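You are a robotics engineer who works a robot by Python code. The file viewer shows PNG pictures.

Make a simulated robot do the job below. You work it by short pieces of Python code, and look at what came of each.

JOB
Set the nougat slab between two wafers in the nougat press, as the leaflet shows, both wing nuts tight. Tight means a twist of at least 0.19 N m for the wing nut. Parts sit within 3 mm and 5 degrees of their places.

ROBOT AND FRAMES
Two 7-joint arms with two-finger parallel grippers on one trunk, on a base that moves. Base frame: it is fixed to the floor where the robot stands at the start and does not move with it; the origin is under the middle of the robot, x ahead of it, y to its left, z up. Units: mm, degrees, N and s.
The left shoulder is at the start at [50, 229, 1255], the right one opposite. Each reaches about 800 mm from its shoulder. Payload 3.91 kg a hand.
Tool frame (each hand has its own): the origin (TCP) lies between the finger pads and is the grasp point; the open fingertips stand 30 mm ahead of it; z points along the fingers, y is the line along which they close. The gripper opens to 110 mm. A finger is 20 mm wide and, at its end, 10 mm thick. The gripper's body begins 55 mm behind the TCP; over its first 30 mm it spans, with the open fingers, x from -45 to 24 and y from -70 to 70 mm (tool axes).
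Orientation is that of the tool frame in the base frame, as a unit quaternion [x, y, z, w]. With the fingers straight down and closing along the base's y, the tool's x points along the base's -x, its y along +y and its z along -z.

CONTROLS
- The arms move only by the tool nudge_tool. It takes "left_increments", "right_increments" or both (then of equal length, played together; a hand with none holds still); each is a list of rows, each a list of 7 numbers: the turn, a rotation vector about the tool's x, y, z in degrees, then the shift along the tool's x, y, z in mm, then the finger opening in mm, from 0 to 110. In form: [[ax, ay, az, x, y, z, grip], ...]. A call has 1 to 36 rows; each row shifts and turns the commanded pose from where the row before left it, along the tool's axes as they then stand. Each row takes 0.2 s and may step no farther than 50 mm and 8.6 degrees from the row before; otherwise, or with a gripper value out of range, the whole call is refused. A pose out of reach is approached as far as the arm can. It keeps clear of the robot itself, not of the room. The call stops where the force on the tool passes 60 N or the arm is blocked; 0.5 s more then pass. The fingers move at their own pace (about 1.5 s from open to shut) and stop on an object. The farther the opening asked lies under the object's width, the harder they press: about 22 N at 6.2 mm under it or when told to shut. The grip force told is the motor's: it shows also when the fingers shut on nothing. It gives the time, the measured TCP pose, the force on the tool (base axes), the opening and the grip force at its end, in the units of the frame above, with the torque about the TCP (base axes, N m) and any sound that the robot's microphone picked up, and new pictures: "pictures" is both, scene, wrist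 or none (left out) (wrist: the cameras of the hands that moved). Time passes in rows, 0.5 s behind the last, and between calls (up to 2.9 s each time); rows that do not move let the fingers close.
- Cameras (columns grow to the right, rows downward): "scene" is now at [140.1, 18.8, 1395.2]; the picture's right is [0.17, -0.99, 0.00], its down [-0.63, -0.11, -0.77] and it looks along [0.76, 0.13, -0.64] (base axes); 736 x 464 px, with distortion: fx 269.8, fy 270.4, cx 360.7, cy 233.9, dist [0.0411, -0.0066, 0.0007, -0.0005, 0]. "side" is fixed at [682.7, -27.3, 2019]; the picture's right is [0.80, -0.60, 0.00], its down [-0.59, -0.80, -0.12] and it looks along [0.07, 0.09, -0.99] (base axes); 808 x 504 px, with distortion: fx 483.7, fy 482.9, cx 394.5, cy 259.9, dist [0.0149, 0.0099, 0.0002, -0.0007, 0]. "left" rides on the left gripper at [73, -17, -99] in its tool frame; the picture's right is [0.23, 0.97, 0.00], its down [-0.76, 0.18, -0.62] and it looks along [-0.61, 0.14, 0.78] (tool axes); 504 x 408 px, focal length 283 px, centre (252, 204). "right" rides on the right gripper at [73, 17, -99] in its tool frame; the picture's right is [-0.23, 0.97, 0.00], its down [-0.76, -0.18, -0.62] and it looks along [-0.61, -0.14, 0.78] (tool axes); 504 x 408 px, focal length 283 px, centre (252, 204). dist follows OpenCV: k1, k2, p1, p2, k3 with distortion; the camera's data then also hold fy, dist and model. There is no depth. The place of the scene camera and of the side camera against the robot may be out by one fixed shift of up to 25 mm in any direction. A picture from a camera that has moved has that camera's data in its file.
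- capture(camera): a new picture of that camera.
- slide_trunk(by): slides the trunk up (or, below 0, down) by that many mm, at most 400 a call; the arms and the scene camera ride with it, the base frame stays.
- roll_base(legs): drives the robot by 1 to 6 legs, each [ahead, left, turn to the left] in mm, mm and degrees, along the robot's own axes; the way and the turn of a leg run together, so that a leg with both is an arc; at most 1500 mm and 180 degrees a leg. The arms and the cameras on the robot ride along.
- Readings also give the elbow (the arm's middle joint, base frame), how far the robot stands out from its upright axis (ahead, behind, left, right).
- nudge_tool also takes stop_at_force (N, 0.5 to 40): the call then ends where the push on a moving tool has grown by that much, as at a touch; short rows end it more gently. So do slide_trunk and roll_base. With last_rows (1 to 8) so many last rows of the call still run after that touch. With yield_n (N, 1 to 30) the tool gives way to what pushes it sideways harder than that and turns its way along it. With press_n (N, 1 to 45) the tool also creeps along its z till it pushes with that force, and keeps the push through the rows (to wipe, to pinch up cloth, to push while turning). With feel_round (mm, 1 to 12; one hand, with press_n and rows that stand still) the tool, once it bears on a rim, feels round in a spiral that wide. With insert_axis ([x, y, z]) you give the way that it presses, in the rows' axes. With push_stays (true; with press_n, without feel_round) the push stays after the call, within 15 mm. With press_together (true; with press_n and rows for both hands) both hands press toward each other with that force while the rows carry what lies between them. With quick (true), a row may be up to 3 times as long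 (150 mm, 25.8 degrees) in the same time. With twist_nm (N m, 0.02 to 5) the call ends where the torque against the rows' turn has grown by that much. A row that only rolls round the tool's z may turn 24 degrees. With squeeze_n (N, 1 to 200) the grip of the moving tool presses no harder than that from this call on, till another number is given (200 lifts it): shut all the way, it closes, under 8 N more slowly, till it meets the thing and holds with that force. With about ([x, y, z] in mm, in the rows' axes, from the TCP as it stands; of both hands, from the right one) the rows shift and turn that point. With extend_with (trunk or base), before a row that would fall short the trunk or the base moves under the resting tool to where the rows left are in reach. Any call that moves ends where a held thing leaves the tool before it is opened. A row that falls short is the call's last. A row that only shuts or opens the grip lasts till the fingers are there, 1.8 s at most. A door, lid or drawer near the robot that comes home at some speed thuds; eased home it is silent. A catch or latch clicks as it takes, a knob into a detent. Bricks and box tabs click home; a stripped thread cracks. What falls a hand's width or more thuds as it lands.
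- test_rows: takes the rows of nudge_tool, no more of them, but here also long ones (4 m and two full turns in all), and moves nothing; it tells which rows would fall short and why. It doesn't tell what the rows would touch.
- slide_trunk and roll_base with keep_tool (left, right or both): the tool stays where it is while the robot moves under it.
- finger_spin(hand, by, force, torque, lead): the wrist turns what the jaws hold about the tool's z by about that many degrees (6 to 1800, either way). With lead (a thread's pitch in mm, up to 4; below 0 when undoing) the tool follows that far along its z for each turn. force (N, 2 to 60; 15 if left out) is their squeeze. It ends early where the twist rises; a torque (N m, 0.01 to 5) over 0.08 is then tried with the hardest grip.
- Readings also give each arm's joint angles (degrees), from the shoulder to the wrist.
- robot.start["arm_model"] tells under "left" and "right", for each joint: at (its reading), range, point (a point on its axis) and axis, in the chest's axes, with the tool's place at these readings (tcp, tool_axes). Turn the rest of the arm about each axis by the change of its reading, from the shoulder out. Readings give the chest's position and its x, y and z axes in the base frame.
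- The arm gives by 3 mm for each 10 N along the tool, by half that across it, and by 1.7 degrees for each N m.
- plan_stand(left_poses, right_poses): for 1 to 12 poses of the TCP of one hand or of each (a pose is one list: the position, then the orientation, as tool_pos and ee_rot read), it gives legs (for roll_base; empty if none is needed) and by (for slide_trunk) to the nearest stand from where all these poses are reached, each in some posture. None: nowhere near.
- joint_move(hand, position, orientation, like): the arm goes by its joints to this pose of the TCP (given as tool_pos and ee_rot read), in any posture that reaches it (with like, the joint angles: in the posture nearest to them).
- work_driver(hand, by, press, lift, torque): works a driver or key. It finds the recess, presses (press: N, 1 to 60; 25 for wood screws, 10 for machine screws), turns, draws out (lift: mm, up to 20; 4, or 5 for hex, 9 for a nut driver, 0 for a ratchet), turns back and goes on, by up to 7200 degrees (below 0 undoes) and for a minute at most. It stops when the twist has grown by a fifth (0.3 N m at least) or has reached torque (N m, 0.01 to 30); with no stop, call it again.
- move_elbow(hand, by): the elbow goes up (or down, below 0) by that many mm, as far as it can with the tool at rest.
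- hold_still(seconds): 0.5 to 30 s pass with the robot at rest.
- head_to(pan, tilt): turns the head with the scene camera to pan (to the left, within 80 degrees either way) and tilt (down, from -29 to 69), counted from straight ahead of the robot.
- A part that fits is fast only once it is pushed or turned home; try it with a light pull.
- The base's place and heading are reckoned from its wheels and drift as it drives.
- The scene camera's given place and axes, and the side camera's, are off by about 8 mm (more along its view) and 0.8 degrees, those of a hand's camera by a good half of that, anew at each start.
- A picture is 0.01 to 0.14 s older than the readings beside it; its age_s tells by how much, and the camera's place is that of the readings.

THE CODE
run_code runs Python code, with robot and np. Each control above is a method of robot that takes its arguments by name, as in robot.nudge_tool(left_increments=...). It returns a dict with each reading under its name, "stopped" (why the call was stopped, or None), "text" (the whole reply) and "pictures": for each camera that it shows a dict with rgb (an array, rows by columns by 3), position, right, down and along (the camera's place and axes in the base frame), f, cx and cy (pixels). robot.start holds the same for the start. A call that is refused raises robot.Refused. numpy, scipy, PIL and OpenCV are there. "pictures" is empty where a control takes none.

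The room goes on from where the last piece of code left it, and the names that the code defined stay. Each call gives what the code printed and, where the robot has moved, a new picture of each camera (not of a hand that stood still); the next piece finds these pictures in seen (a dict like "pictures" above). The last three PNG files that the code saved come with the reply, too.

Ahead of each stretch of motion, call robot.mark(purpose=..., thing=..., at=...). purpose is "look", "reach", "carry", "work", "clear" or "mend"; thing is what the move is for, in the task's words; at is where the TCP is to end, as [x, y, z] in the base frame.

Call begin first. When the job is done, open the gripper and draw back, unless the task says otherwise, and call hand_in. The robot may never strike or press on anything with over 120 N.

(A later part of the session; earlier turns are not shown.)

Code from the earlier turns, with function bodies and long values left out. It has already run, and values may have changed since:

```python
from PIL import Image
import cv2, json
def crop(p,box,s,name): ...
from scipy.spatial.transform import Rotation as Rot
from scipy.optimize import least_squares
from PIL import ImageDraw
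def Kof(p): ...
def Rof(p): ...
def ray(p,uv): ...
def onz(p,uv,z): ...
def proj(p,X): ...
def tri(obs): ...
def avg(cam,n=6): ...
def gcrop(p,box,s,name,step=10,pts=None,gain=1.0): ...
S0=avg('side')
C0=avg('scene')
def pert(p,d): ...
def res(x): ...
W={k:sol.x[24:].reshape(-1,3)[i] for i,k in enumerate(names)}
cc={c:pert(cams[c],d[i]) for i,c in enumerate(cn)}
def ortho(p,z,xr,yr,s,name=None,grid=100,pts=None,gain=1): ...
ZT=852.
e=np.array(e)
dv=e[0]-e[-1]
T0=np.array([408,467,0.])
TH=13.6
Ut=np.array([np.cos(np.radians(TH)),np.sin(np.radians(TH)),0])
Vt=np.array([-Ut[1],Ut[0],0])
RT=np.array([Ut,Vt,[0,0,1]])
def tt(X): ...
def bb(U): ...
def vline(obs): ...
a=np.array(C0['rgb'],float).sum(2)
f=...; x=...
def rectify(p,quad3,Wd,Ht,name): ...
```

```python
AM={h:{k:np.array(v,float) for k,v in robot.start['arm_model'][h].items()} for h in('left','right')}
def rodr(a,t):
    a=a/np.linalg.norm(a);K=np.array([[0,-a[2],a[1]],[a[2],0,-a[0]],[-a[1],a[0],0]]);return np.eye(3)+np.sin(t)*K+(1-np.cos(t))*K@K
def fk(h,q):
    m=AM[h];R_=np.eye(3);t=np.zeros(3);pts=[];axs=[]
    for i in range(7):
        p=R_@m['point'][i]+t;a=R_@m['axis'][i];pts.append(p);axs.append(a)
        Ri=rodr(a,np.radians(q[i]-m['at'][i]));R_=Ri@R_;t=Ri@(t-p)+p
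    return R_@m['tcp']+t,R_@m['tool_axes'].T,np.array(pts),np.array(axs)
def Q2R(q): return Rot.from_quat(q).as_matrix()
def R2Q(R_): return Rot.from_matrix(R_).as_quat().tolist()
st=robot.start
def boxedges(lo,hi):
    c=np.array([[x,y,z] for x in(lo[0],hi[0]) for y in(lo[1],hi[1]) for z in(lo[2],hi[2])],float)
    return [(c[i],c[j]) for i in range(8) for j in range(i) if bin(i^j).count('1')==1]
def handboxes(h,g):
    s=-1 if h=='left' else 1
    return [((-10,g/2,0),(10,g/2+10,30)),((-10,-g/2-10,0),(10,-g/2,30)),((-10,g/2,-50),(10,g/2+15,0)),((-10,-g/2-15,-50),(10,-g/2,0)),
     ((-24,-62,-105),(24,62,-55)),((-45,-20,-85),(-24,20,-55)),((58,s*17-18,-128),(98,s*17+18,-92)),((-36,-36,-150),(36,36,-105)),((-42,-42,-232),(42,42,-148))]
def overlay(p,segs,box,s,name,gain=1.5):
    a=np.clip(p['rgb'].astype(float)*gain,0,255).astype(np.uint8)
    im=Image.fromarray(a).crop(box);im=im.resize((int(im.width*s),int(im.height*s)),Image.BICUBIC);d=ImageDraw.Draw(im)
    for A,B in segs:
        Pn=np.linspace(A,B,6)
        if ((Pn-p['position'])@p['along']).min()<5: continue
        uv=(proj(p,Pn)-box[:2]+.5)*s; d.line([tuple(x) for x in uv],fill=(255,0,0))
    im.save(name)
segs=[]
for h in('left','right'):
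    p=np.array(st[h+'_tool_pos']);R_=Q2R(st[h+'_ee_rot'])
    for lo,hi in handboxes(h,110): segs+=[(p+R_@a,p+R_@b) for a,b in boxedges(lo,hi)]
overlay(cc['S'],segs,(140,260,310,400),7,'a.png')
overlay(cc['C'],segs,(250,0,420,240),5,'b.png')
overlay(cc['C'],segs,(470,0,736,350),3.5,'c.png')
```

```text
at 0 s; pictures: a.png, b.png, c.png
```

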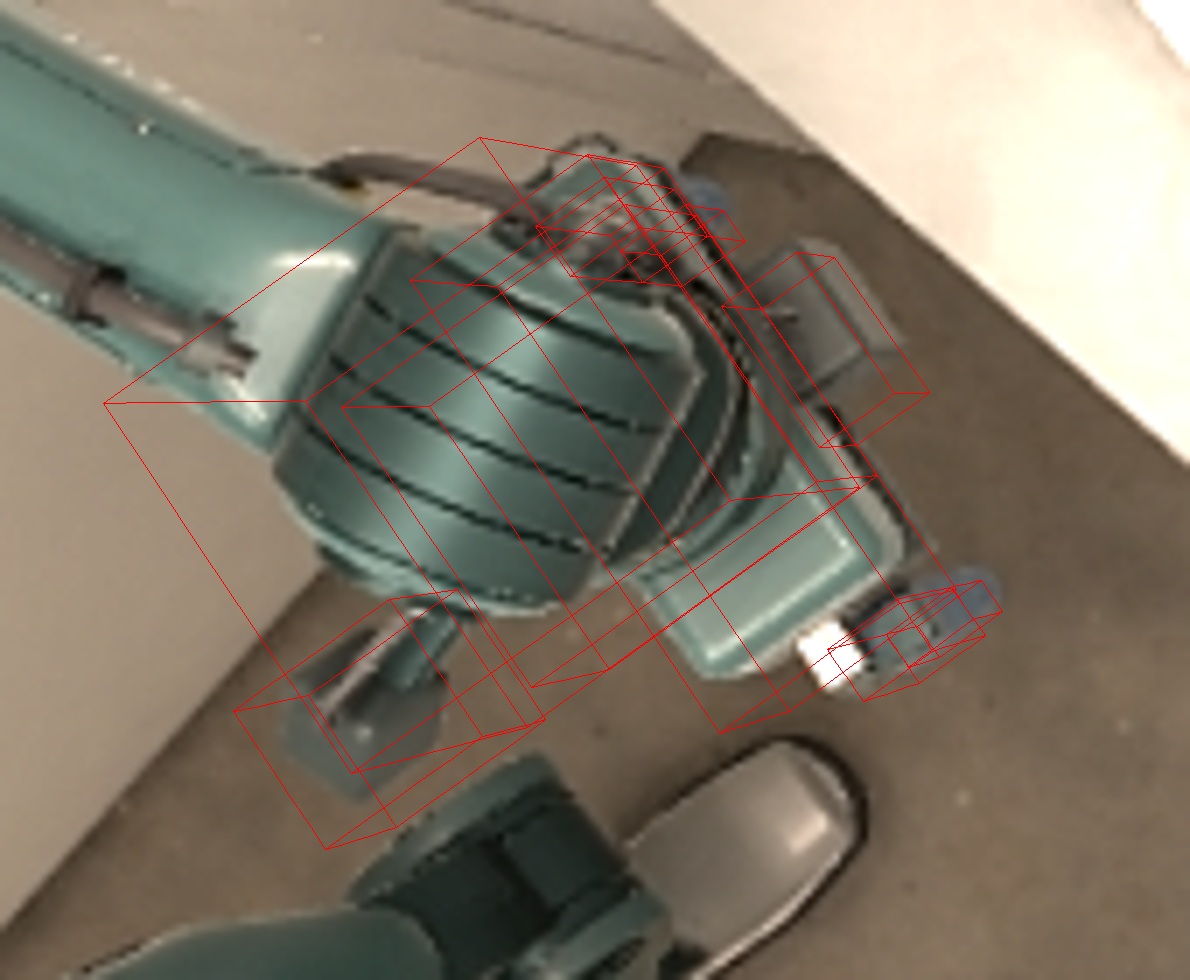

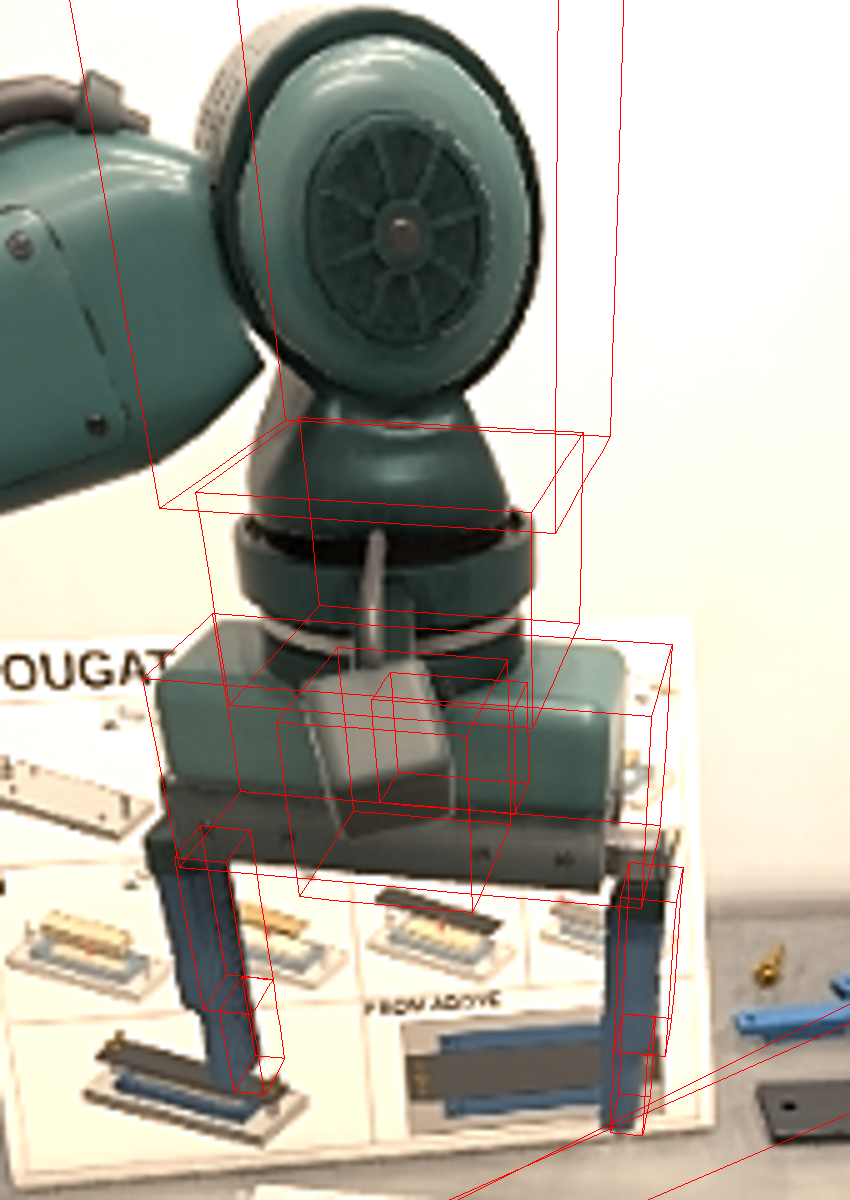

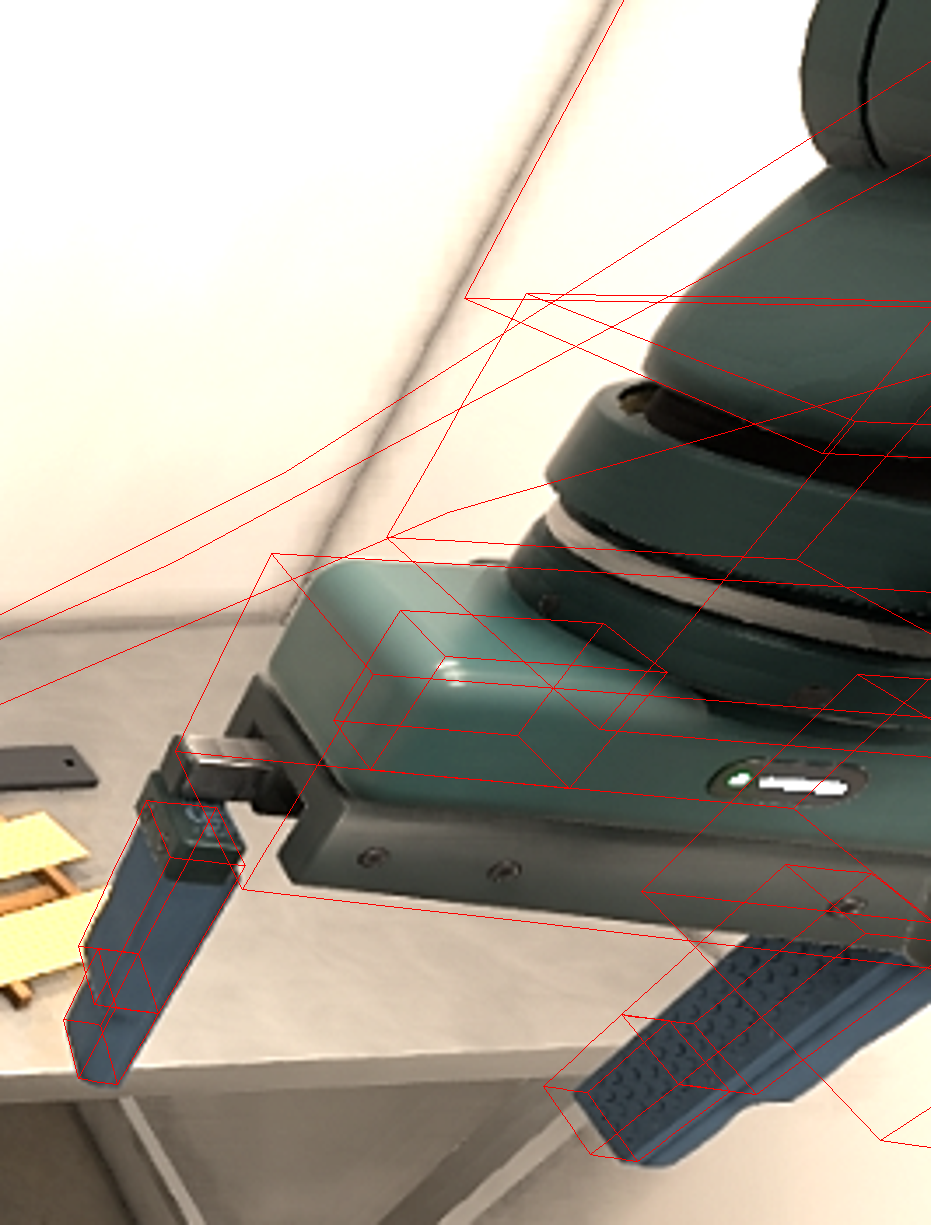

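```python
def boxpts(lo,hi,n=3):
    g=np.stack(np.meshgrid(*[np.linspace(lo[i],hi[i],n) for i in range(3)],indexing='ij'),-1).reshape(-1,3);return g
def handpts(h,g):
    s=-1 if h=='left' else 1
    fing=np.vstack([boxpts((-9,g/2,0),(9,g/2+10,30)),boxpts((-9,-g/2-10,0),(9,-g/2,30)),boxpts((-10,g/2,-55),(10,g/2+15,-3)),boxpts((-10,-g/2-15,-55),(10,-g/2,-3))])
    body=np.vstack([boxpts((-24,-57,-103),(24,57,-55),5),boxpts((-45,-18,-85),(-24,18,-55))])
    sph=np.array([[81,s*19,-109,21],[55,s*10,-120,12],[0,0,-120,35],[0,0,-150,33],[0,0,-190,46]],float)
    return np.c_[fing,np.zeros(len(fing))],np.vstack([np.c_[body,np.zeros(len(body))],sph])
def Rz(d): return Rot.from_euler('z',d,degrees=True).as_matrix()
LEAF=np.array([tt(W[k]) for k in('leafBL','leafBR','leafTR','leafTL')])
def d_leaf(Pn):
    A,B,C_,D=LEAF;e1=(B-A);l1=np.linalg.norm(e1);e1=e1/l1;e2=D-A;e2=e2-e1*(e2@e1);l2=np.linalg.norm(e2);e2=e2/l2;n=np.cross(e1,e2)
    q=Pn-A;a=q@e1;b=q@e2;c=q@n
    if n[0]<0:c=-c
    c=np.abs(c-3)-3
    return np.sqrt(np.maximum(np.maximum(-a,a-l1),0)**2+np.maximum(np.maximum(-b,b-l2),0)**2+np.maximum(c,0)**2)
WALLB=592.;WALLL=6.;WALLR=-1210.
def clear_pts(S4,table=True):
    Pn=S4[:,:3];r=S4[:,3]
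    dt=np.where(Pn[:,0]>0,Pn[:,2]-ZT,np.hypot(Pn[:,0],np.maximum(np.maximum(Pn[:,2]-ZT,ZT-40-Pn[:,2]),0)))
    return dict(leaf=(d_leaf(Pn)-r).min(),back=(WALLB-Pn[:,0]-r).min(),left=(WALLL-Pn[:,1]-r).min(),right=(Pn[:,1]-WALLR-r).min(),table=(dt-r).min())
def armpts(h,q,stand):
    # stand: u,v,heading(table frame),chest z ; all out in the table frame
    p,R_,pts,axs=fk(h,q);Rs=Rz(stand[2]);o=np.array([stand[0],stand[1],stand[3]])
    pts=pts@Rs.T+o;p=Rs@p+o;R_=Rs@R_
    sh,el,wr=pts[1],pts[3],pts[5]
    S4=[[*(sh+(el-sh)*t),55] for t in np.linspace(0,.9,6)]+[[*el,68]]+[[*(el+(wr-el)*t),r] for t,r in zip(np.linspace(.15,.9,12),np.linspace(50,34,12))]
    return p,R_,np.array(S4),el,wr
def clear_all(h,q,stand,g):
    p,R_,S4,el,wr=armpts(h,q,stand);f,b=handpts(h,g)
    f=np.c_[f[:,:3]@R_.T+p,f[:,3]];b=np.c_[b[:,:3]@R_.T+p,b[:,3]]
    return dict(fing=clear_pts(f),body=clear_pts(b),arm=clear_pts(S4))
def ik_all(h,p,R_,stand,n=72):
    # analytic SRS: all swivels. p,R_ in the table frame
    m=AM[h];Rs=Rz(stand[2]);o=np.array([stand[0],stand[1],stand[3]])
    p=Rs.T@(p-o);R_=Rs.T@R_
    sh=m['point'][1];l1=np.linalg.norm(m['point'][3]-sh);l2=np.linalg.norm(m['point'][5]-m['point'][3])
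    wr=p-190*R_[:,2];D=np.linalg.norm(wr-sh)
    if D>l1+l2-0.5: return None,D
    a=(l1**2-l2**2+D*D)/(2*D);rr=np.sqrt(l1*l1-a*a);w=(wr-sh)/D
    e1=np.array([0,0,-1.])+w*w[2];e1/=np.linalg.norm(e1);e2=np.cross(w,e1)
    if (e2[1]>0)!=(h=='left'): e2=-e2
    return (lambda sw: sh+w*a+rr*(np.cos(np.radians(sw))*e1+np.sin(np.radians(sw))*e2)),D
def ik(h,p,R_,stand,sw,q0):
    f,D=ik_all(h,p,R_,stand)
    if f is None: return None
    el=f(sw);Rs=Rz(stand[2]);o=np.array([stand[0],stand[1],stand[3]]);pc=Rs.T@(p-o);Rc=Rs.T@R_
    def r(q):
        a,b,pts,_=fk(h,q);return np.r_[a-pc,200*Rot.from_matrix(b@Rc.T).as_rotvec(),0.3*(pts[3]-el)]
    s=least_squares(r,q0,method='lm',max_nfev=400);q=(s.x+180)%360-180
    return q if np.abs(s.fun[:6]).max()<1.5 else None
def margin(h,q):
    rg=AM[h]['range'];return np.minimum(q-rg[:,0],rg[:,1]-q)
def flipw(q): 
    q=q.copy();q[4]+=180;q[5]*=-1;q[6]+=180;return (q+180)%360-180
def Rside(yaw,pitch,roll=0):
    # tool z along +v turned by yaw toward +u, pitched down; tool x up
    z=np.array([np.sin(np.radians(yaw))*np.cos(np.radians(pitch)),np.cos(np.radians(yaw))*np.cos(np.radians(pitch)),-np.sin(np.radians(pitch))])
    x=np.array([0,0,1.])-z*z[2];x/=np.linalg.norm(x);y=np.cross(z,x);return np.array([x,y,z]).T@Rz(roll)
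def fmt(c): return {k:{a:int(b) for a,b in v.items() if b<60} for k,v in c.items()}
qR0=np.array(st['right_joint angles']);qL0=np.array(st['left_joint angles'])
for yaw in(15,25):
  for pitch in(25,35):
    R_=Rside(yaw,pitch);g=60
    tip=np.array([572,-305,ZT+11]); sy=np.sign(R_[0,1])
    p=tip-R_@np.array([0,sy*g/2,30])
    print('yaw',yaw,'pitch',pitch,'tcp',p,'wrist',p-190*R_[:,2])
    for stand in [(-130,-470,0,1100),(-110,-470,0,1100),(-130,-470,15,1100),(-130,-520,15,1100),(-130,-470,15,1200)]:
        q=ik('right',p,R_,stand,90,qR0)
        if q is None: print('  ',stand,'short',ik_all('right',p,R_,stand)[1]);continue
        print('  ',stand,int(ik_all('right',p,R_,stand)[1]),q.round(),fmt(clear_all('right',q,stand,g)))
```

```text
yaw 15 pitch 25 tcp [ 535.99 -323.5   875.68] wrist [ 491.42 -489.83  955.98]
   (-130, -470, 0, 1100) short 625.3100055795775
   (-110, -470, 0, 1100) 607 [ 76. -10. -95.  21. -25.  42. -83.] {'fing': {'back': 9, 'table': 2}, 'body': {'leaf': 50, 'back': 11, 'table': 6}, 'arm': {'leaf': -13}}
   (-130, -470, 15, 1100) 565 [ 76.  21. -91.  52. -35.  29. -71.] {'fing': {'back': 9, 'table': 2}, 'body': {'leaf': 50, 'back': 11, 'table': 6}, 'arm': {'leaf': 10}}
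   (-130, -520, 15, 1100) 584 [ 76.  11. -92.  42. -33.  29. -72.] {'fing': {'back': 9, 'table': 2}, 'body': {'leaf': 50, 'back': 11, 'table': 6}, 'arm': {'leaf': 9}}
   (-130, -470, 15, 1200) 599 [ 66.  10. -92.  30. -18.  35. -95.] {'fing': {'back': 9, 'table': 2}, 'body': {'leaf': 50, 'back': 11, 'table': 6}, 'arm': {'leaf': -9}}
yaw 15 pitch 35 tcp [ 536.66 -320.97  880.21] wrist [ 496.38 -471.31  989.19]
   (-130, -470, 0, 1100) short 629.5526039811161
   (-110, -470, 0, 1100) short 611.2947726670346
   (-130, -470, 15, 1100) 569 [ 79.  18. -91.  50. -54.  35. -52.] {'fing': {'back': 9, 'table': 3}, 'body': {'leaf': 38, 'back': 8, 'table': 22}, 'arm': {'leaf': -9}}
   (-130, -520, 15, 1100) 589 [ 80.   8. -92.  38. -51.  36. -54.] {'fing': {'back': 8, 'table': 3}, 'body': {'leaf': 39, 'back': 8, 'table': 22}, 'arm': {'leaf': -11}}
   (-130, -470, 15, 1200) 597 [ 70.  10. -92.  32. -39.  35. -74.] {'fing': {'back': 8, 'table': 3}, 'body': {'leaf': 39, 'back': 8, 'table': 22}, 'arm': {'leaf': -26}}
yaw 25 pitch 25 tcp [ 533.32 -316.96  875.68] wrist [ 460.55 -473.03  955.98]
   (-130, -470, 0, 1100) 603 [ 76.  -9. -95.  26. -31.  29. -72.] {'fing': {'back': 9, 'table': 2}, 'body': {'leaf': 24, 'back': 23, 'table': 6}, 'arm': {'leaf': -30}}
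   (-110, -470, 0, 1100) 585 [ 77.  -3. -96.  41. -40.  22. -62.] {'fing': {'back': 9, 'table': 2}, 'body': {'leaf': 24, 'back': 23, 'table': 6}, 'arm': {'leaf': -20}}
   (-130, -470, 15, 1100) 544 [ 76.  23. -92.  62. -62.  15. -39.] {'fing': {'back': 9, 'table': 2}, 'body': {'leaf': 24, 'back': 23, 'table': 6}, 'arm': {'leaf': -9}}
   (-130, -520, 15, 1100) 564 [ 76.  13. -93.  52. -60.  15. -40.] {'fing': {'back': 9, 'table': 2}, 'body': {'leaf': 24, 'back': 23, 'table': 6}, 'arm': {'leaf': -9}}
   (-130, -470, 15, 1200) 578 [ 66.  15. -94.  45. -21.  16. -86.] {'fing': {'back': 9, 'table': 2}, 'body': {'leaf': 24, 'back': 23, 'table': 6}, 'arm': {'leaf': -21}}
yaw 25 pitch 35 tcp [ 534.43 -314.59  880.21] wrist [ 468.65 -455.65  989.19]
   (-130, -470, 0, 1100) 610 [ 79. -17. -95.  14. -45.  40. -60.] {'fing': {'back': 8, 'table': 3}, 'body': {'leaf': 16, 'back': 19, 'table': 22}, 'arm': {'leaf': -36}}
   (-110, -470, 0, 1100) 592 [ 80.  -7. -95.  36. -58.  32. -44.] {'fing': {'back': 8, 'table': 3}, 'body': {'leaf': 16, 'back': 19, 'table': 22}, 'arm': {'leaf': -34}}
   (-130, -470, 15, 1100) 550 [ 79.  20. -92.  59. -77.  27. -23.] {'fing': {'back': 8, 'table': 3}, 'body': {'leaf': 16, 'back': 19, 'table': 22}, 'arm': {'leaf': -23}}
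   (-130, -520, 15, 1100) 572 [ 80.  10. -93.  49. -75.  27. -24.] {'fing': {'back': 8, 'table': 3}, 'body': {'leaf': 16, 'back': 19, 'table': 22}, 'arm': {'leaf': -24}}
   (-130, -470, 15, 1200) 578 [ 70.  13. -94.  45. -59.  21. -47.] {'fing': {'back': 8, 'table': 3}, 'body': {'leaf': 16, 'back': 19, 'table': 22}, 'arm': {'leaf': -31}}
at 0 s; pictures: none, as the robot has not moved
```

```python
robot.mark(purpose='look',thing='nougat press and table edge',at=list(st['right_tool_pos']))
r=robot.head_to(pan=0,tilt=66); print(r['text'])
C1=avg('scene',4); print({k:v for k,v in C1.items() if k!='rgb'})
gcrop(C1,(130,150,600,464),3,'a.png',step=20,gain=1.7)
```

```text
time: 1.3
left_tool_pos: [477.0, 120.0, 1164.9]
left_ee_rot: [0.0, 1.0, 0.0, 0.0]
left_wrist_force: [0.4, -1.3, 0.4]
left_torque: [0.02, 0.02, -0.03]
left_opening: 109.9
left_finger_force: 0.0
left_joint angles: [94.2, 30.5, -77.8, 92.3, 94.3, -104.1, 62.8]
left_elbow: [326.6, 365.9, 1276.5]
right_tool_pos: [326.3, -134.2, 1202.2]
right_ee_rot: [0.0, 1.0, 0.0, -0.001]
right_wrist_force: [0.0, 0.3, 0.0]
right_torque: [0.0, -0.01, 0.0]
right_opening: 110.1
right_finger_force: 0.1
right_joint angles: [89.0, 37.4, -59.6, 123.8, -73.0, 114.9, -90.0]
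right_elbow: [305.1, -404.0, 1261.9]
trunk travel left (down, up): [-475.0, 28.0]
robot x, y, heading: [-1.1, -2.0, 0.0]
stands out: [523.0, 295.0, 436.0, 473.0]
chest position: [0.3, 0.2, 1254.2]
chest axes: [[1.0, 0.0, 0.0], [0.0, 1.0, 0.0], [0.0, 0.0, 1.0]]
head pan, tilt: [0.0, 66.1]
{'position': array([ 103.1,   -0. , 1351.7]), 'right': array([-0., -1.,  0.]), 'down': array([-0.91,  0.  , -0.41]), 'along': array([ 0.41, -0.  , -0.91]), 'f': 269.8, 'cx': 360.7, 'cy': 233.9, 'fy': 270.4, 'dist': array([ 0.04, -0.01,  0.  , -0.  ,  0.  ]), 'model': 'radial', 'age_s': 0.033}
at 1 s; pictures: scene, side, a.png
```

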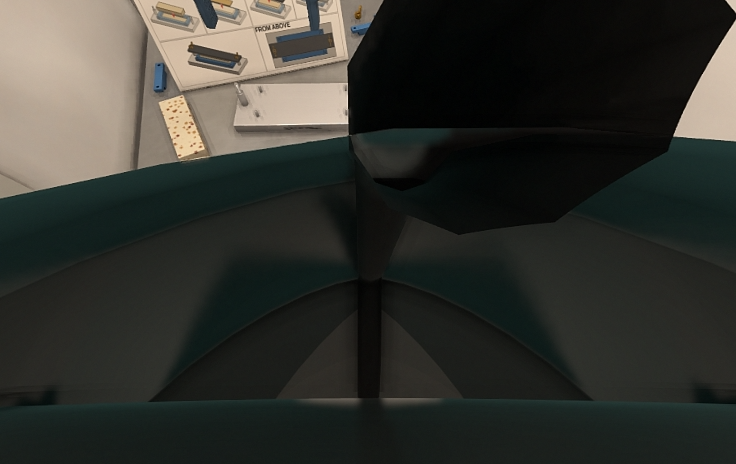

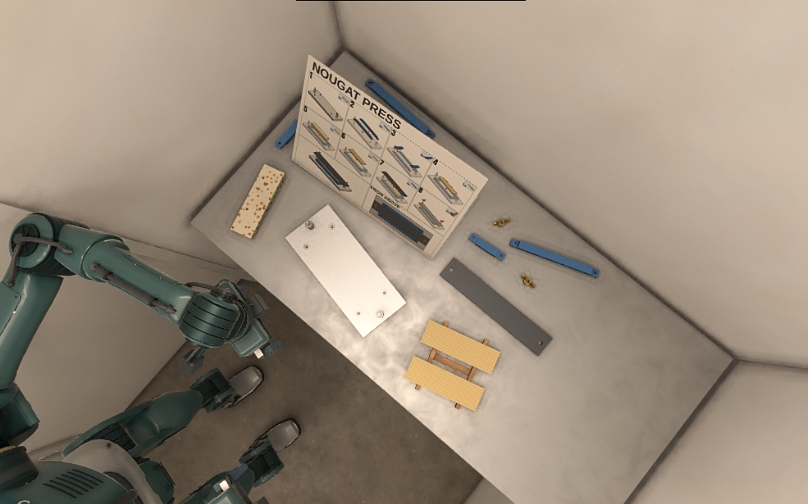

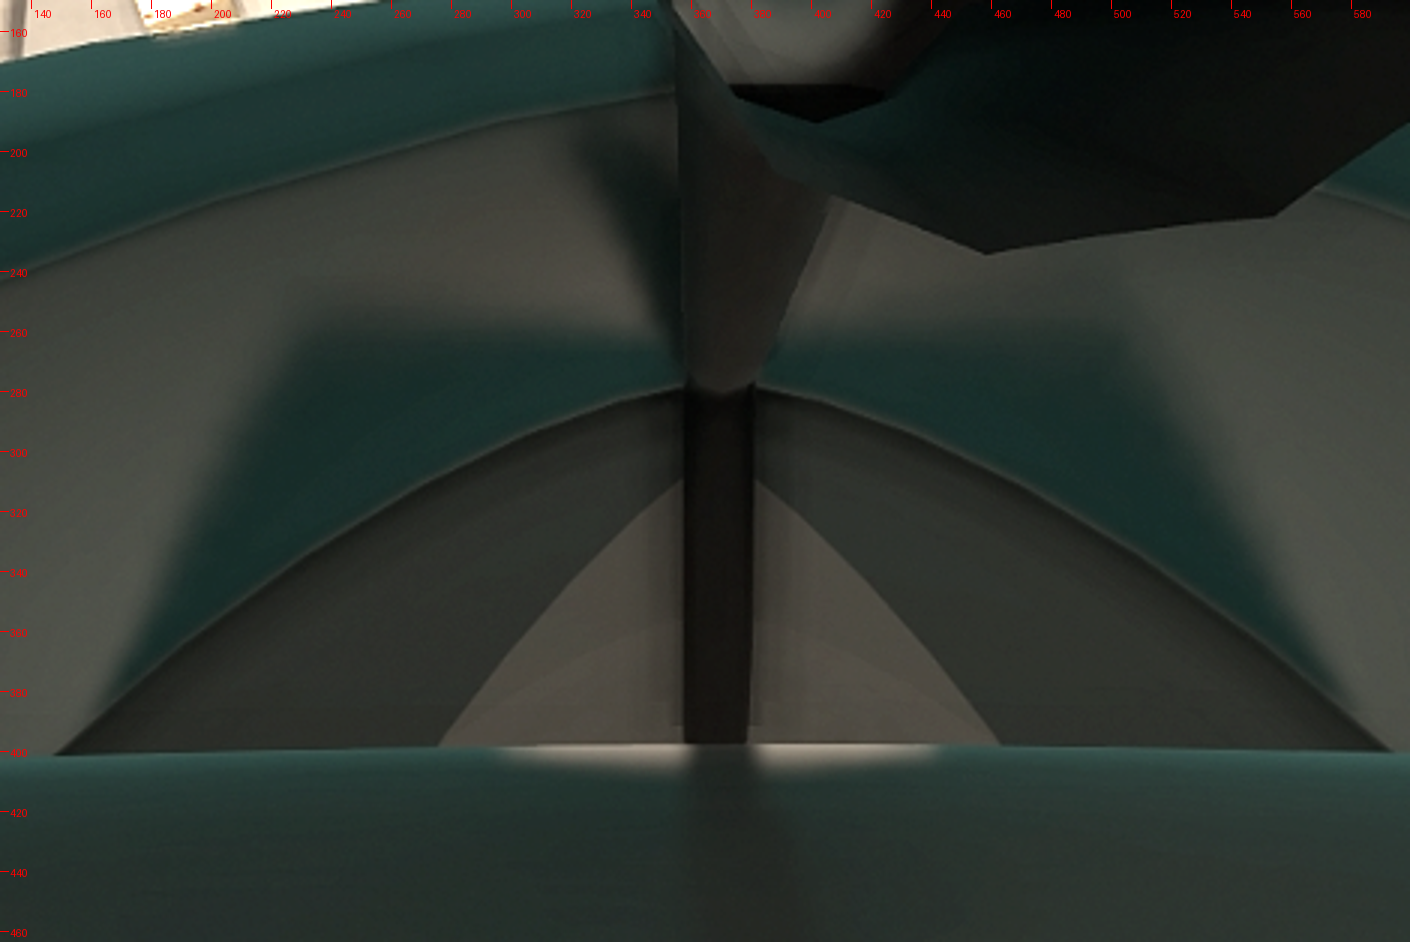

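```python
r=robot.head_to(pan=0,tilt=48)
C1=avg('scene',4); print({k:v for k,v in C1.items() if k!='rgb'})
# reach hints, nothing moves
for yaw,pitch in[(12,25)]:
    R_=Rside(yaw,pitch);g=60
    tip=np.array([572,-308,ZT+11]); sy=np.sign(R_[0,1]);p=tip-R_@np.array([0,sy*g/2,30])
    rr=robot.plan_stand(right_poses=[list(bb(p))+R2Q(RT.T@R_)]);print(rr['text'])
Rd=np.array([[-1,0,0],[0,1,0],[0,0,-1.]])
rr=robot.plan_stand(right_poses=[[1079,-133,885]+R2Q(Rz(-57)@Rd)]);print(rr['text'])
rr=robot.plan_stand(right_poses=[[1001,397,885]+R2Q(Rz(-76)@Rd)]);print(rr['text'])
```

```text
{'position': array([ 131.7,   -0. , 1379.6]), 'right': array([-0., -1.,  0.]), 'down': array([-0.74,  0.  , -0.67]), 'along': array([ 0.67, -0.  , -0.74]), 'f': 269.8, 'cx': 360.7, 'cy': 233.9, 'fy': 270.4, 'dist': array([ 0.04, -0.01,  0.  , -0.  ,  0.  ]), 'model': 'radial', 'age_s': 0.039}
legs: [[300.0, 75.0, 0.0], [0.0, 0.0, 60.0]]
by: -300.0
legs: [[375.0, -150.0, 0.0], [0.0, 0.0, 90.0]]
by: -300.0
legs: [[300.0, 75.0, 0.0], [0.0, 0.0, 90.0]]
by: -300.0
at 3 s; pictures: scene, side
```

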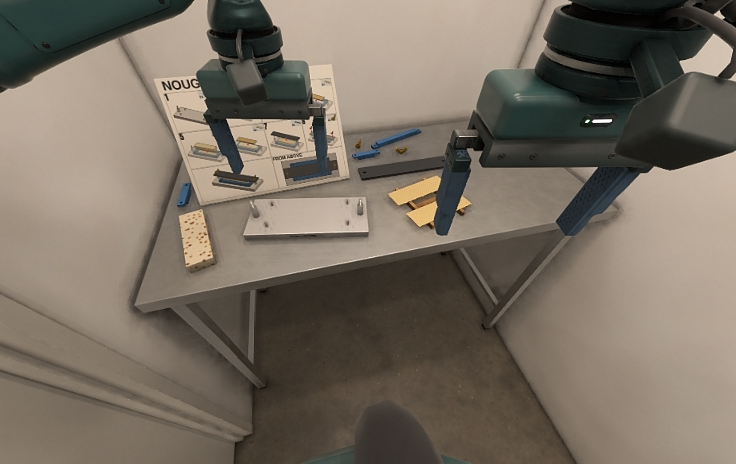

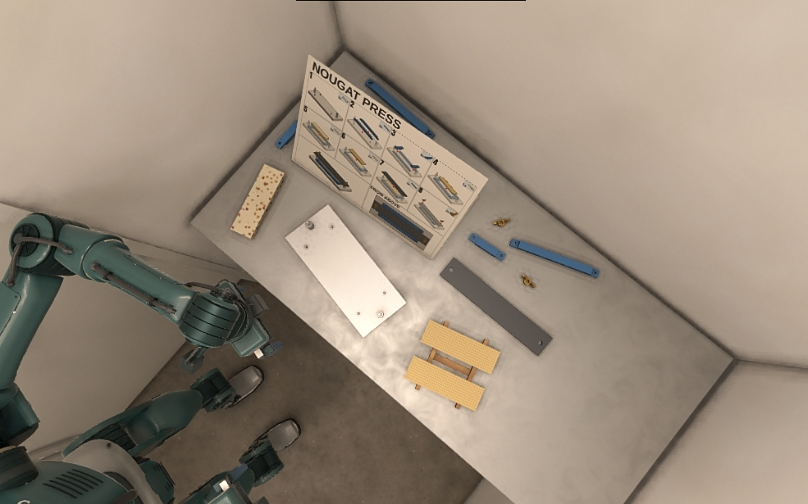

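```python
def rodv(a,t):
    # a: (3,), t:(n,) -> (n,3,3)
    K=np.array([[0,-a[2],a[1]],[a[2],0,-a[0]],[-a[1],a[0],0]]);return np.eye(3)+np.sin(t)[:,None,None]*K+(1-np.cos(t))[:,None,None]*(K@K)
def nrm(a): return a/np.linalg.norm(a)
def sub1(w,a,b):
    a=a-w*(w@a);b=b-w*(w@b);return np.arctan2(w@np.cross(a,b),a@b)
def sub2(w1,w2,a,b):
    # exp(w1 t1) exp(w2 t2) a = b
    c=w1@w2;al=(c*(w2@a)-w1@b)/(c*c-1);be=(c*(w1@b)-w2@a)/(c*c-1);n=np.cross(w1,w2)
    g2=(a@a-al*al-be*be-2*al*be*c)/(n@n);g=np.sqrt(max(g2,0));out=[]
    for s in(1,-1):
        z=al*w1+be*w2+s*g*n;out.append((sub1(w1,z,b),sub1(w2,a,z)))
    return out
def ika(h,p,R_,stand,sw):
    f,D=ik_all(h,p,R_,stand)
    if f is None or D<150: return []
    m=AM[h];A=np.array([nrm(a) for a in m['axis']]);Pt=m['point'];at=m['at']
    el=f(sw);Rs=Rz(stand[2]);o=np.array([stand[0],stand[1],stand[3]]);pc=Rs.T@(p-o);Rc=Rs.T@R_;wr=pc-190*Rc[:,2];sh=Pt[1]
    ang=lambda a,b:np.arccos(np.clip(nrm(a)@nrm(b),-1,1))
    t4=ang(el-sh,wr-el)-ang(Pt[3]-sh,Pt[5]-Pt[3]);R4=rodr(A[3],t4);out=[]
    for t1,t2 in sub2(A[0],A[1],Pt[3]-sh,el-sh):
        R12=rodr(A[0],t1)@rodr(A[1],t2);t3=sub1(A[2],R4@(Pt[5]-Pt[3]),R12.T@(wr-el));R14=R12@rodr(A[2],t3)@R4
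        Rw=R14.T@Rc@m['tool_axes']
        for t5,t6 in sub2(A[4],A[5],A[6],Rw@A[6]):
            Rr=(rodr(A[4],t5)@rodr(A[5],t6)).T@Rw;x=nrm(np.cross(A[6],[1,0,0]));t7=sub1(A[6],x,Rr@x)
            q=(at+np.degrees([t1,t2,t3,t4,t5,t6,t7])+180)%360-180;out.append(q)
    return out
print(ika('right',np.array(st['right_tool_pos']),Q2R(st['right_ee_rot']),(0.3,0.2,0,1254.2),85))
def Rv(yaw,tilt=0,lean=0):
    # tool down, yaw about the vertical; tilt>0: wrist goes toward the camera side; lean>0: wrist goes toward tool +y
    return Rz(yaw)@Rd@Rot.from_euler('y',-tilt,degrees=True).as_matrix()@Rot.from_euler('x',lean,degrees=True).as_matrix()
print(-Rv(0,20,0)[:,2],-Rv(0,0,20)[:,2])
def d_torso(S4,stand):
    Pn=(S4[:,:3]-[stand[0],stand[1],stand[3]])@Rz(stand[2]);q=np.abs(Pn-[-70,0,-60])-[140,85,170]
    return (np.linalg.norm(np.maximum(q,0),axis=1)-70-S4[:,3]).min()
def score(h,q,stand,g):
    p,R_,S4,el,wr=armpts(h,q,stand);f,b=handpts(h,g);b=np.c_[b[:,:3]@R_.T+p,b[:,3]]
    ca=min(clear_pts(S4).values());cs=min(d_torso(b,stand),d_torso(S4[5:],stand));mg=margin(h,q).min()
    return min(ca,cs+10,2.5*mg),ca,cs,mg
def best(h,p,R_,stand,g,sws=range(0,150,10),sgn=None):
    b=(-999,)
    for sw in sws:
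        for q in ika(h,np.array(p,float),R_,stand,sw):
            if margin(h,q).min()<0: continue
            if sgn is not None and np.sign(q[5])!=sgn: continue
            s=score(h,q,stand,g)
            if s[0]>b[0]: b=(*s,sw,q)
    return b
R2=Rside(12,24);tip=np.array([572,-308,ZT+11]);p2=tip-R2@np.array([0,np.sign(R2[0,1])*30,30])
tasks={'bar1':('right',(511,-740,886),Rv(109.3),50),'bar2':('right',p2,R2,60),'baseR':('right',(122,-366,907),Rv(78.8),40),
 'studR':('right',(134,-508,935),Rv(60),40),'studL':('right',(186,-244,935),Rv(60),40),'nutA':('right',(494,-587,888),Rv(70),40),
 'sbR':('right',(425,-600,886),Rv(96),40),'wafN':('right',(108,-725,892),Rv(105.5),70),'wafF':('right',(197,-700,892),Rv(105.5),70),
 'sbL':('left',(312,-48,886),Rv(0,20,-10),40),'sbLp':('left',(180,-273,907),Rv(-11.2,20),40),'noug':('left',(150,-99,896),Rv(14.8),80),'nougp':('left',(160,-373,920),Rv(-101.2),80)}
for s3 in[(-130,-500,10),(-150,-500,20),(-150,-580,20),(-170,-500,30),(-170,-580,30)]:
    print(s3)
    for zc in(1100,1180,1260):
        print('  ',zc,{k:int(best(h,p,R_,(*s3,zc),g)[0]) for k,(h,p,R_,g) in tasks.items()})
```

```text
[array([ 100.04,   41.2 ,  -72.7 ,  123.71,  110.28, -105.19,   86.43]), array([100.04,  41.2 , -72.7 , 123.71, -69.73, 105.2 , -93.58]), array([ -75.21,  145.19,  105.26,  123.71,  113.87, -102.25,   93.17]), array([-75.21, 145.19, 105.26, 123.71, -66.13, 102.26, -86.83])]
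[-0.34 -0.    0.94] [-0.    0.34  0.94]
(-130, -500, 10)
   1100 {'bar1': 74, 'bar2': 4, 'baseR': 51, 'studR': 24, 'studL': 5, 'nutA': 62, 'sbR': 79, 'wafN': -999, 'wafF': 6, 'sbL': -11, 'sbLp': 3, 'noug': -20, 'nougp': 38}
   1180 {'bar1': 76, 'bar2': -999, 'baseR': 53, 'studR': 26, 'studL': 5, 'nutA': 62, 'sbR': 81, 'wafN': -999, 'wafF': 15, 'sbL': 18, 'sbLp': 14, 'noug': -42, 'nougp': 42}
   1260 {'bar1': 79, 'bar2': -999, 'baseR': 56, 'studR': 35, 'studL': 3, 'nutA': 62, 'sbR': 82, 'wafN': 2, 'wafF': 36, 'sbL': 45, 'sbLp': 35, 'noug': 10, 'nougp': 47}
(-150, -500, 20)
   1100 {'bar1': 74, 'bar2': 17, 'baseR': 73, 'studR': 11, 'studL': 38, 'nutA': 63, 'sbR': 79, 'wafN': -999, 'wafF': -999, 'sbL': 6, 'sbLp': 8, 'noug': -36, 'nougp': 64}
   1180 {'bar1': 76, 'bar2': -3, 'baseR': 78, 'studR': 13, 'studL': 38, 'nutA': 64, 'sbR': 82, 'wafN': -999, 'wafF': 7, 'sbL': 43, 'sbLp': 25, 'noug': -36, 'nougp': 61}
   1260 {'bar1': 78, 'bar2': -999, 'baseR': 76, 'studR': 28, 'studL': 35, 'nutA': 63, 'sbR': 83, 'wafN': -999, 'wafF': 29, 'sbL': 46, 'sbLp': 49, 'noug': 8, 'nougp': 55}
(-150, -580, 20)
   1100 {'bar1': 73, 'bar2': -999, 'baseR': 47, 'studR': 45, 'studL': -999, 'nutA': 65, 'sbR': 80, 'wafN': -999, 'wafF': 4, 'sbL': 47, 'sbLp': 20, 'noug': 26, 'nougp': 61}
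   1180 {'bar1': 75, 'bar2': -999, 'baseR': 48, 'studR': 47, 'studL': -999, 'nutA': 65, 'sbR': 83, 'wafN': -999, 'wafF': 14, 'sbL': 53, 'sbLp': 46, 'noug': 13, 'nougp': 63}
   1260 {'bar1': 78, 'bar2': -999, 'baseR': 48, 'studR': 58, 'studL': -999, 'nutA': 64, 'sbR': 84, 'wafN': 0, 'wafF': 35, 'sbL': 54, 'sbLp': 69, 'noug': 35, 'nougp': 65}
(-170, -500, 30)
   1100 {'bar1': 74, 'bar2': 23, 'baseR': 57, 'studR': -999, 'studL': 73, 'nutA': 64, 'sbR': 78, 'wafN': -999, 'wafF': -999, 'sbL': 36, 'sbLp': 28, 'noug': -16, 'nougp': 64}
   1180 {'bar1': 75, 'bar2': 8, 'baseR': 63, 'studR': 0, 'studL': 73, 'nutA': 65, 'sbR': 84, 'wafN': -999, 'wafF': 2, 'sbL': 48, 'sbLp': 34, 'noug': -19, 'nougp': 62}
   1260 {'bar1': 77, 'bar2': -999, 'baseR': 79, 'studR': 16, 'studL': 70, 'nutA': 64, 'sbR': 84, 'wafN': -999, 'wafF': 25, 'sbL': 50, 'sbLp': 55, 'noug': 20, 'nougp': 63}
(-170, -580, 30)
   1100 {'bar1': 73, 'bar2': 20, 'baseR': 79, 'studR': 31, 'studL': 33, 'nutA': 66, 'sbR': 80, 'wafN': -999, 'wafF': -999, 'sbL': 59, 'sbLp': 39, 'noug': 22, 'nougp': 85}
   1180 {'bar1': 74, 'bar2': -999, 'baseR': 79, 'studR': 33, 'studL': 32, 'nutA': 67, 'sbR': 84, 'wafN': -999, 'wafF': 5, 'sbL': 61, 'sbLp': 53, 'noug': 30, 'nougp': 85}
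   1260 {'bar1': 77, 'bar2': -999, 'baseR': 78, 'studR': 46, 'studL': 28, 'nutA': 66, 'sbR': 85, 'wafN': -999, 'wafF': 27, 'sbL': 65, 'sbLp': 81, 'noug': 47, 'nougp': 89}
at 3 s; pictures: none, as the robot has not moved
```

```python
gcrop(C1,(120,260,330,464),5,'a.png',step=10,gain=1.6)
gcrop(C1,(380,190,640,464),4,'b.png',step=10,gain=1.6)
```

```text
at 3 s; pictures: a.png, b.png
```

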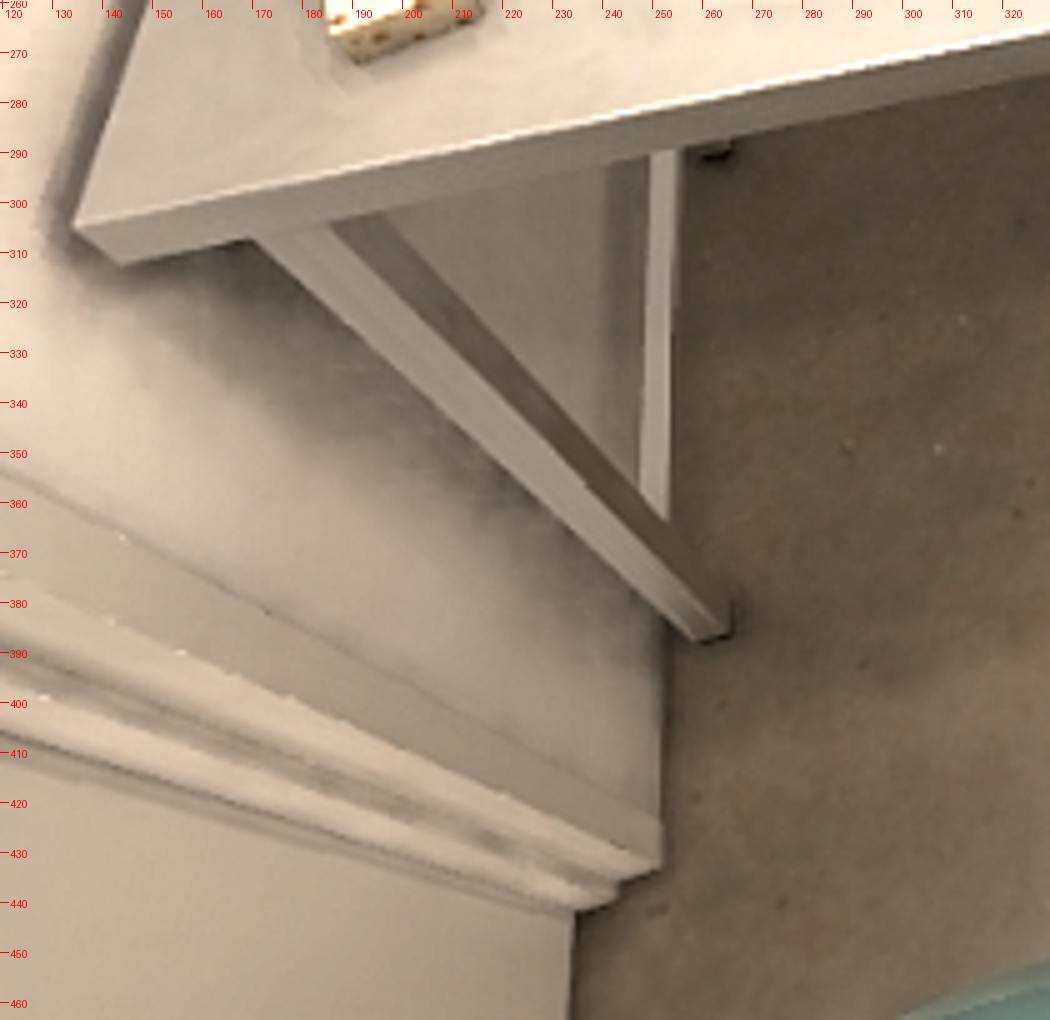

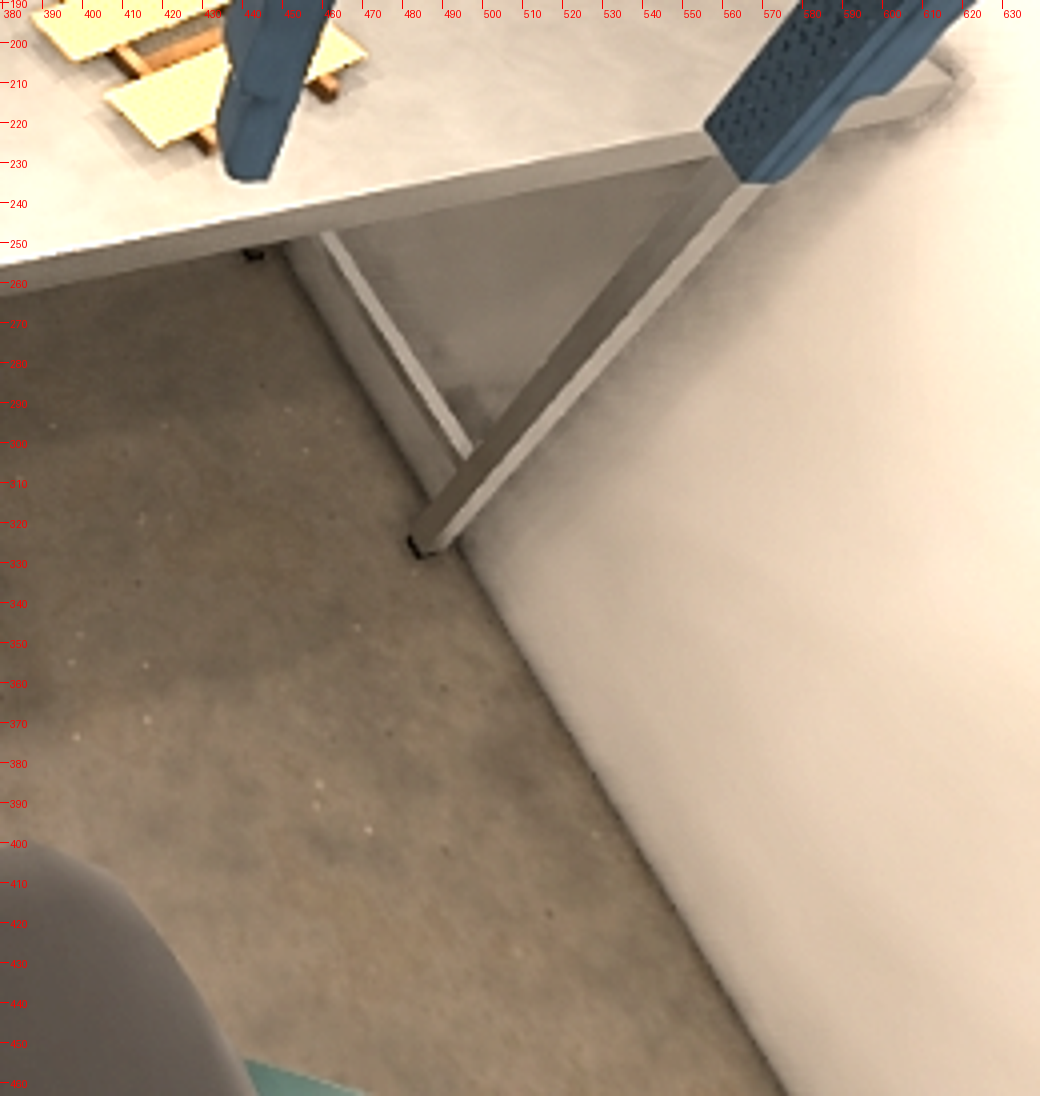

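```python
SA=(-170,-570,30,1100)
out=[]
for u in(40,90,140):
  for v in(-130,-170,-210):
    for z in(960,1010):
      for tilt in(25,40):
        p=np.array([u,v,z],float);R_=Rv(10,tilt,0)
        b=best('left',p,R_,SA,50,sgn=-1,sws=range(0,110,10))
        if b[0]>0: out.append((b[0],u,v,z,tilt,b[4],b[5].round(),armpts('left',b[5],SA)[3].round()))
out.sort(key=lambda t:-t[0])
for o in out[:12]: print(o)
print()
for k in('bar1','bar2','baseR','sbR','nutA'):
    h,p,R_,g=tasks[k]
    for sw in(60,90,110):
        qs=[q for q in ika(h,np.array(p,float),R_,SA,sw) if margin(h,q).min()>0 and q[5]>0]
        print(k,sw,[(q.round(),np.round(score(h,q,SA,g))) for q in qs])
```

```text
(np.float64(36.110746950976456), 140, -170, 960, 40, 40, array([  38.,   37.,  -20.,  128.,   47., -101.,   26.]), array([-185., -104.,  915.]))
(np.float64(33.99726145146985), 140, -130, 960, 40, 40, array([ 37.,  40., -16., 123.,  50., -97.,  20.]), array([-200.,  -96.,  921.]))
(np.float64(31.517998480547362), 90, -130, 960, 40, 40, array([ 29.,  45.,  -6., 131.,  55., -99.,  20.]), array([-242.,  -97.,  915.]))
(np.float64(27.192473998805298), 140, -210, 960, 40, 40, array([  40.,   34.,  -26.,  132.,   43., -104.,   31.]), array([-166., -113.,  910.]))
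(np.float64(20.671693437806518), 140, -170, 1010, 40, 40, array([  48.,   37.,  -21.,  127.,   53., -107.,   29.]), array([-159.,  -89.,  947.]))
(np.float64(18.88052726297707), 140, -130, 1010, 40, 40, array([  47.,   41.,  -18.,  122.,   56., -103.,   23.]), array([-178.,  -81.,  952.]))
(np.float64(18.108517611015742), 90, -170, 960, 40, 40, array([  30.,   42.,  -11.,  137.,   52., -103.,   26.]), array([-227., -102.,  909.]))
(np.float64(16.075407170867948), 40, -130, 1010, 40, 40, array([  31.,   52.,    4.,  137.,   70., -106.,   25.]), array([-264.,  -78.,  946.]))
(np.float64(15.047964039768999), 90, -130, 1010, 40, 40, array([  40.,   46.,   -8.,  130.,   62., -105.,   24.]), array([-219.,  -77.,  947.]))
(np.float64(14.993632814404911), 90, -170, 1010, 40, 40, array([  42.,   43.,  -12.,  136.,   60., -109.,   31.]), array([-198.,  -82.,  942.]))
(np.float64(14.847141405760055), 140, -170, 960, 25, 50, array([  53.,   41.,  -34.,  119.,   60., -107.,   32.]), array([-161.,  -77.,  969.]))
(np.float64(14.142924184726041), 140, -210, 1010, 40, 50, array([  55.,   40.,  -33.,  131.,   55., -104.,   41.]), array([-155.,  -76.,  974.]))

bar1 60 [(array([  58.,   57.,  -39.,   70., -115.,  105.,  103.]), array([ 26.,  72., 266.,  10.]))]
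bar1 90 [(array([ 82.,  63., -83.,  70., -93.,  88., 107.]), array([ 68.,  73., 279.,  27.]))]
bar1 110 [(array([ 101.,   61., -116.,   70.,  -79.,   76.,  107.]), array([ 73.,  73., 276.,  31.]))]
bar2 60 [(array([ 65.,  21., -57.,  40., -66.,  39., -65.]), array([ 21.,  21., 197.,  38.]))]
bar2 90 [(array([ 73.,  23., -86.,  40., -33.,  31., -76.]), array([ 20.,  20., 208.,  38.]))]
bar2 110 [(array([  79.,   22., -105.,   40.,   -5.,   29.,  -89.]), array([ 16.,  16., 209.,  38.]))]
baseR 60 [(array([  66.,    6.,  -68.,  106., -110.,  114., -139.]), array([  3.,  61., 125.,   1.]))]
baseR 90 [(array([  88.,   11.,  -90.,  106.,  -92.,   90., -134.]), array([ 63., 122., 124.,  25.]))]
baseR 110 [(array([ 103.,    9., -106.,  106.,  -81.,   74., -135.]), array([ 79., 158., 124.,  32.]))]
sbR 60 [(array([  57.,   48.,  -44.,   90., -113.,  109.,  143.]), array([ 16.,  72., 249.,   6.]))]
sbR 90 [(array([ 83.,  55., -86.,  90., -94.,  88., 148.]), array([ 59.,  83., 269.,  24.]))]
sbR 110 [(array([ 103.,   52., -117.,   90.,  -82.,   74.,  148.]), array([ 59.,  78., 264.,  24.]))]
nutA 60 [(array([  67.,   40.,  -50.,   67., -116.,  104.,  157.]), array([ 27.,  69., 241.,  11.]))]
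nutA 90 [(array([ 85.,  45., -87.,  67., -93.,  88., 162.]), array([ 26.,  66., 255.,  10.]))]
nutA 110 [(array([  97.,   43., -112.,   67.,  -78.,   77.,  162.]), array([ 26.,  62., 252.,  10.]))]
at 3 s; pictures: none, as the robot has not moved
```

```python
def stand_of(r):
    c=tt(r['chest position']);ax=np.array(r['chest axes'])[0];return (c[0],c[1],np.degrees(np.arctan2(ax[1],ax[0]))-TH,c[2])
S_0=stand_of(st);print(S_0)
b=best('left',np.array([135,-155,975.]),Rv(10,40,0),SA,50,sgn=-1,sws=[35,38,40,42]);print(b)
qLw=b[5]
def leg_to(s0,s1):
    th=s1[2]-s0[2];D=np.array([s1[0]-s0[0],s1[1]-s0[1],0]);al=(Rz(-s0[2]-th/2)@D)/np.sinc(th/360)
    return [float(al[0]),float(al[1]),float(th)]
def along_leg(s0,leg,t,z):
    th=leg[2]*t;D=Rz(s0[2]+th/2)@np.array([leg[0],leg[1],0])*t*np.sinc(th/360);return (s0[0]+D[0],s0[1]+D[1],s0[2]+th,z)
SM=(-280,-570,30,1100);leg=leg_to(S_0,SM);print(leg)
for t in np.linspace(0,1,6):
    s=along_leg(S_0,leg,t,1104);print(np.round(s),fmt(clear_all('left',qLw,s,110)),fmt(clear_all('right',qR0,s,110)),armpts('left',qLw,s)[0].round())
for t in np.linspace(0,1,6):
    q=qL0+(qLw-qL0)*t;print(fmt(clear_all('left',q,S_0,110)),armpts('left',q,S_0)[3].round())
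p,R_,_,el,_=armpts('left',qLw,S_0);print(bb(p),R2Q(RT.T@R_))
```

```text
(np.float64(-506.0328383321623), np.float64(-357.84395555813944), np.float64(-13.6), np.float64(1254.2))
(np.float64(33.45943991978305), np.float64(33.45943991978305), np.float64(215.5511964106401), np.float64(13.52526436237929), 40, array([  40.08,   39.15,  -18.18,  126.98,   50.54, -101.47,   24.6 ]))
[198.21020560834205, -248.1704295312522, 43.6]
[-506. -358.  -14. 1104.] {'fing': {}, 'body': {}, 'arm': {'left': -60}} {'fing': {}, 'body': {}, 'arm': {}} [   0. -261.  997.]
[-475. -413.   -5. 1104.] {'fing': {}, 'body': {}, 'arm': {'left': -48}} {'fing': {}, 'body': {}, 'arm': {}} [  11. -241.  997.]
[-436. -463.    4. 1104.] {'fing': {}, 'body': {}, 'arm': {'left': -32}} {'fing': {}, 'body': {}, 'arm': {}} [  18. -219.  997.]
[-389. -507.   13. 1104.] {'fing': {}, 'body': {}, 'arm': {'left': -13}} {'fing': {}, 'body': {}, 'arm': {}} [  22. -196.  997.]
[-337. -542.   21. 1104.] {'fing': {}, 'body': {}, 'arm': {'left': 8}} {'fing': {}, 'body': {}, 'arm': {}} [  23. -173.  997.]
[-280. -570.   30. 1104.] {'fing': {}, 'body': {}, 'arm': {'left': 33}} {'fing': {}, 'body': {}, 'arm': {}} [  20. -151.  997.]
{'fing': {}, 'body': {}, 'arm': {'left': 13}} [-102.  -75. 1279.]
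{'fing': {}, 'body': {}, 'arm': {'left': 3}} [-105.  -65. 1231.]
{'fing': {}, 'body': {}, 'arm': {'left': -9}} [-116.  -52. 1186.]
{'fing': {}, 'body': {}, 'arm': {'left': -24}} [-135.  -37. 1144.]
{'fing': {}, 'body': {}, 'arm': {'left': -41}} [-160.  -20. 1108.]
{'fing': {}, 'body': {}, 'arm': {'left': -60}} [-192.   -2. 1079.]
[ 469.68  213.49 1147.5 ] [0.1631759112875984, 0.9254165807543889, -0.0593911727153465, 0.3368240826363416]
at 3 s; pictures: none, as the robot has not moved
```

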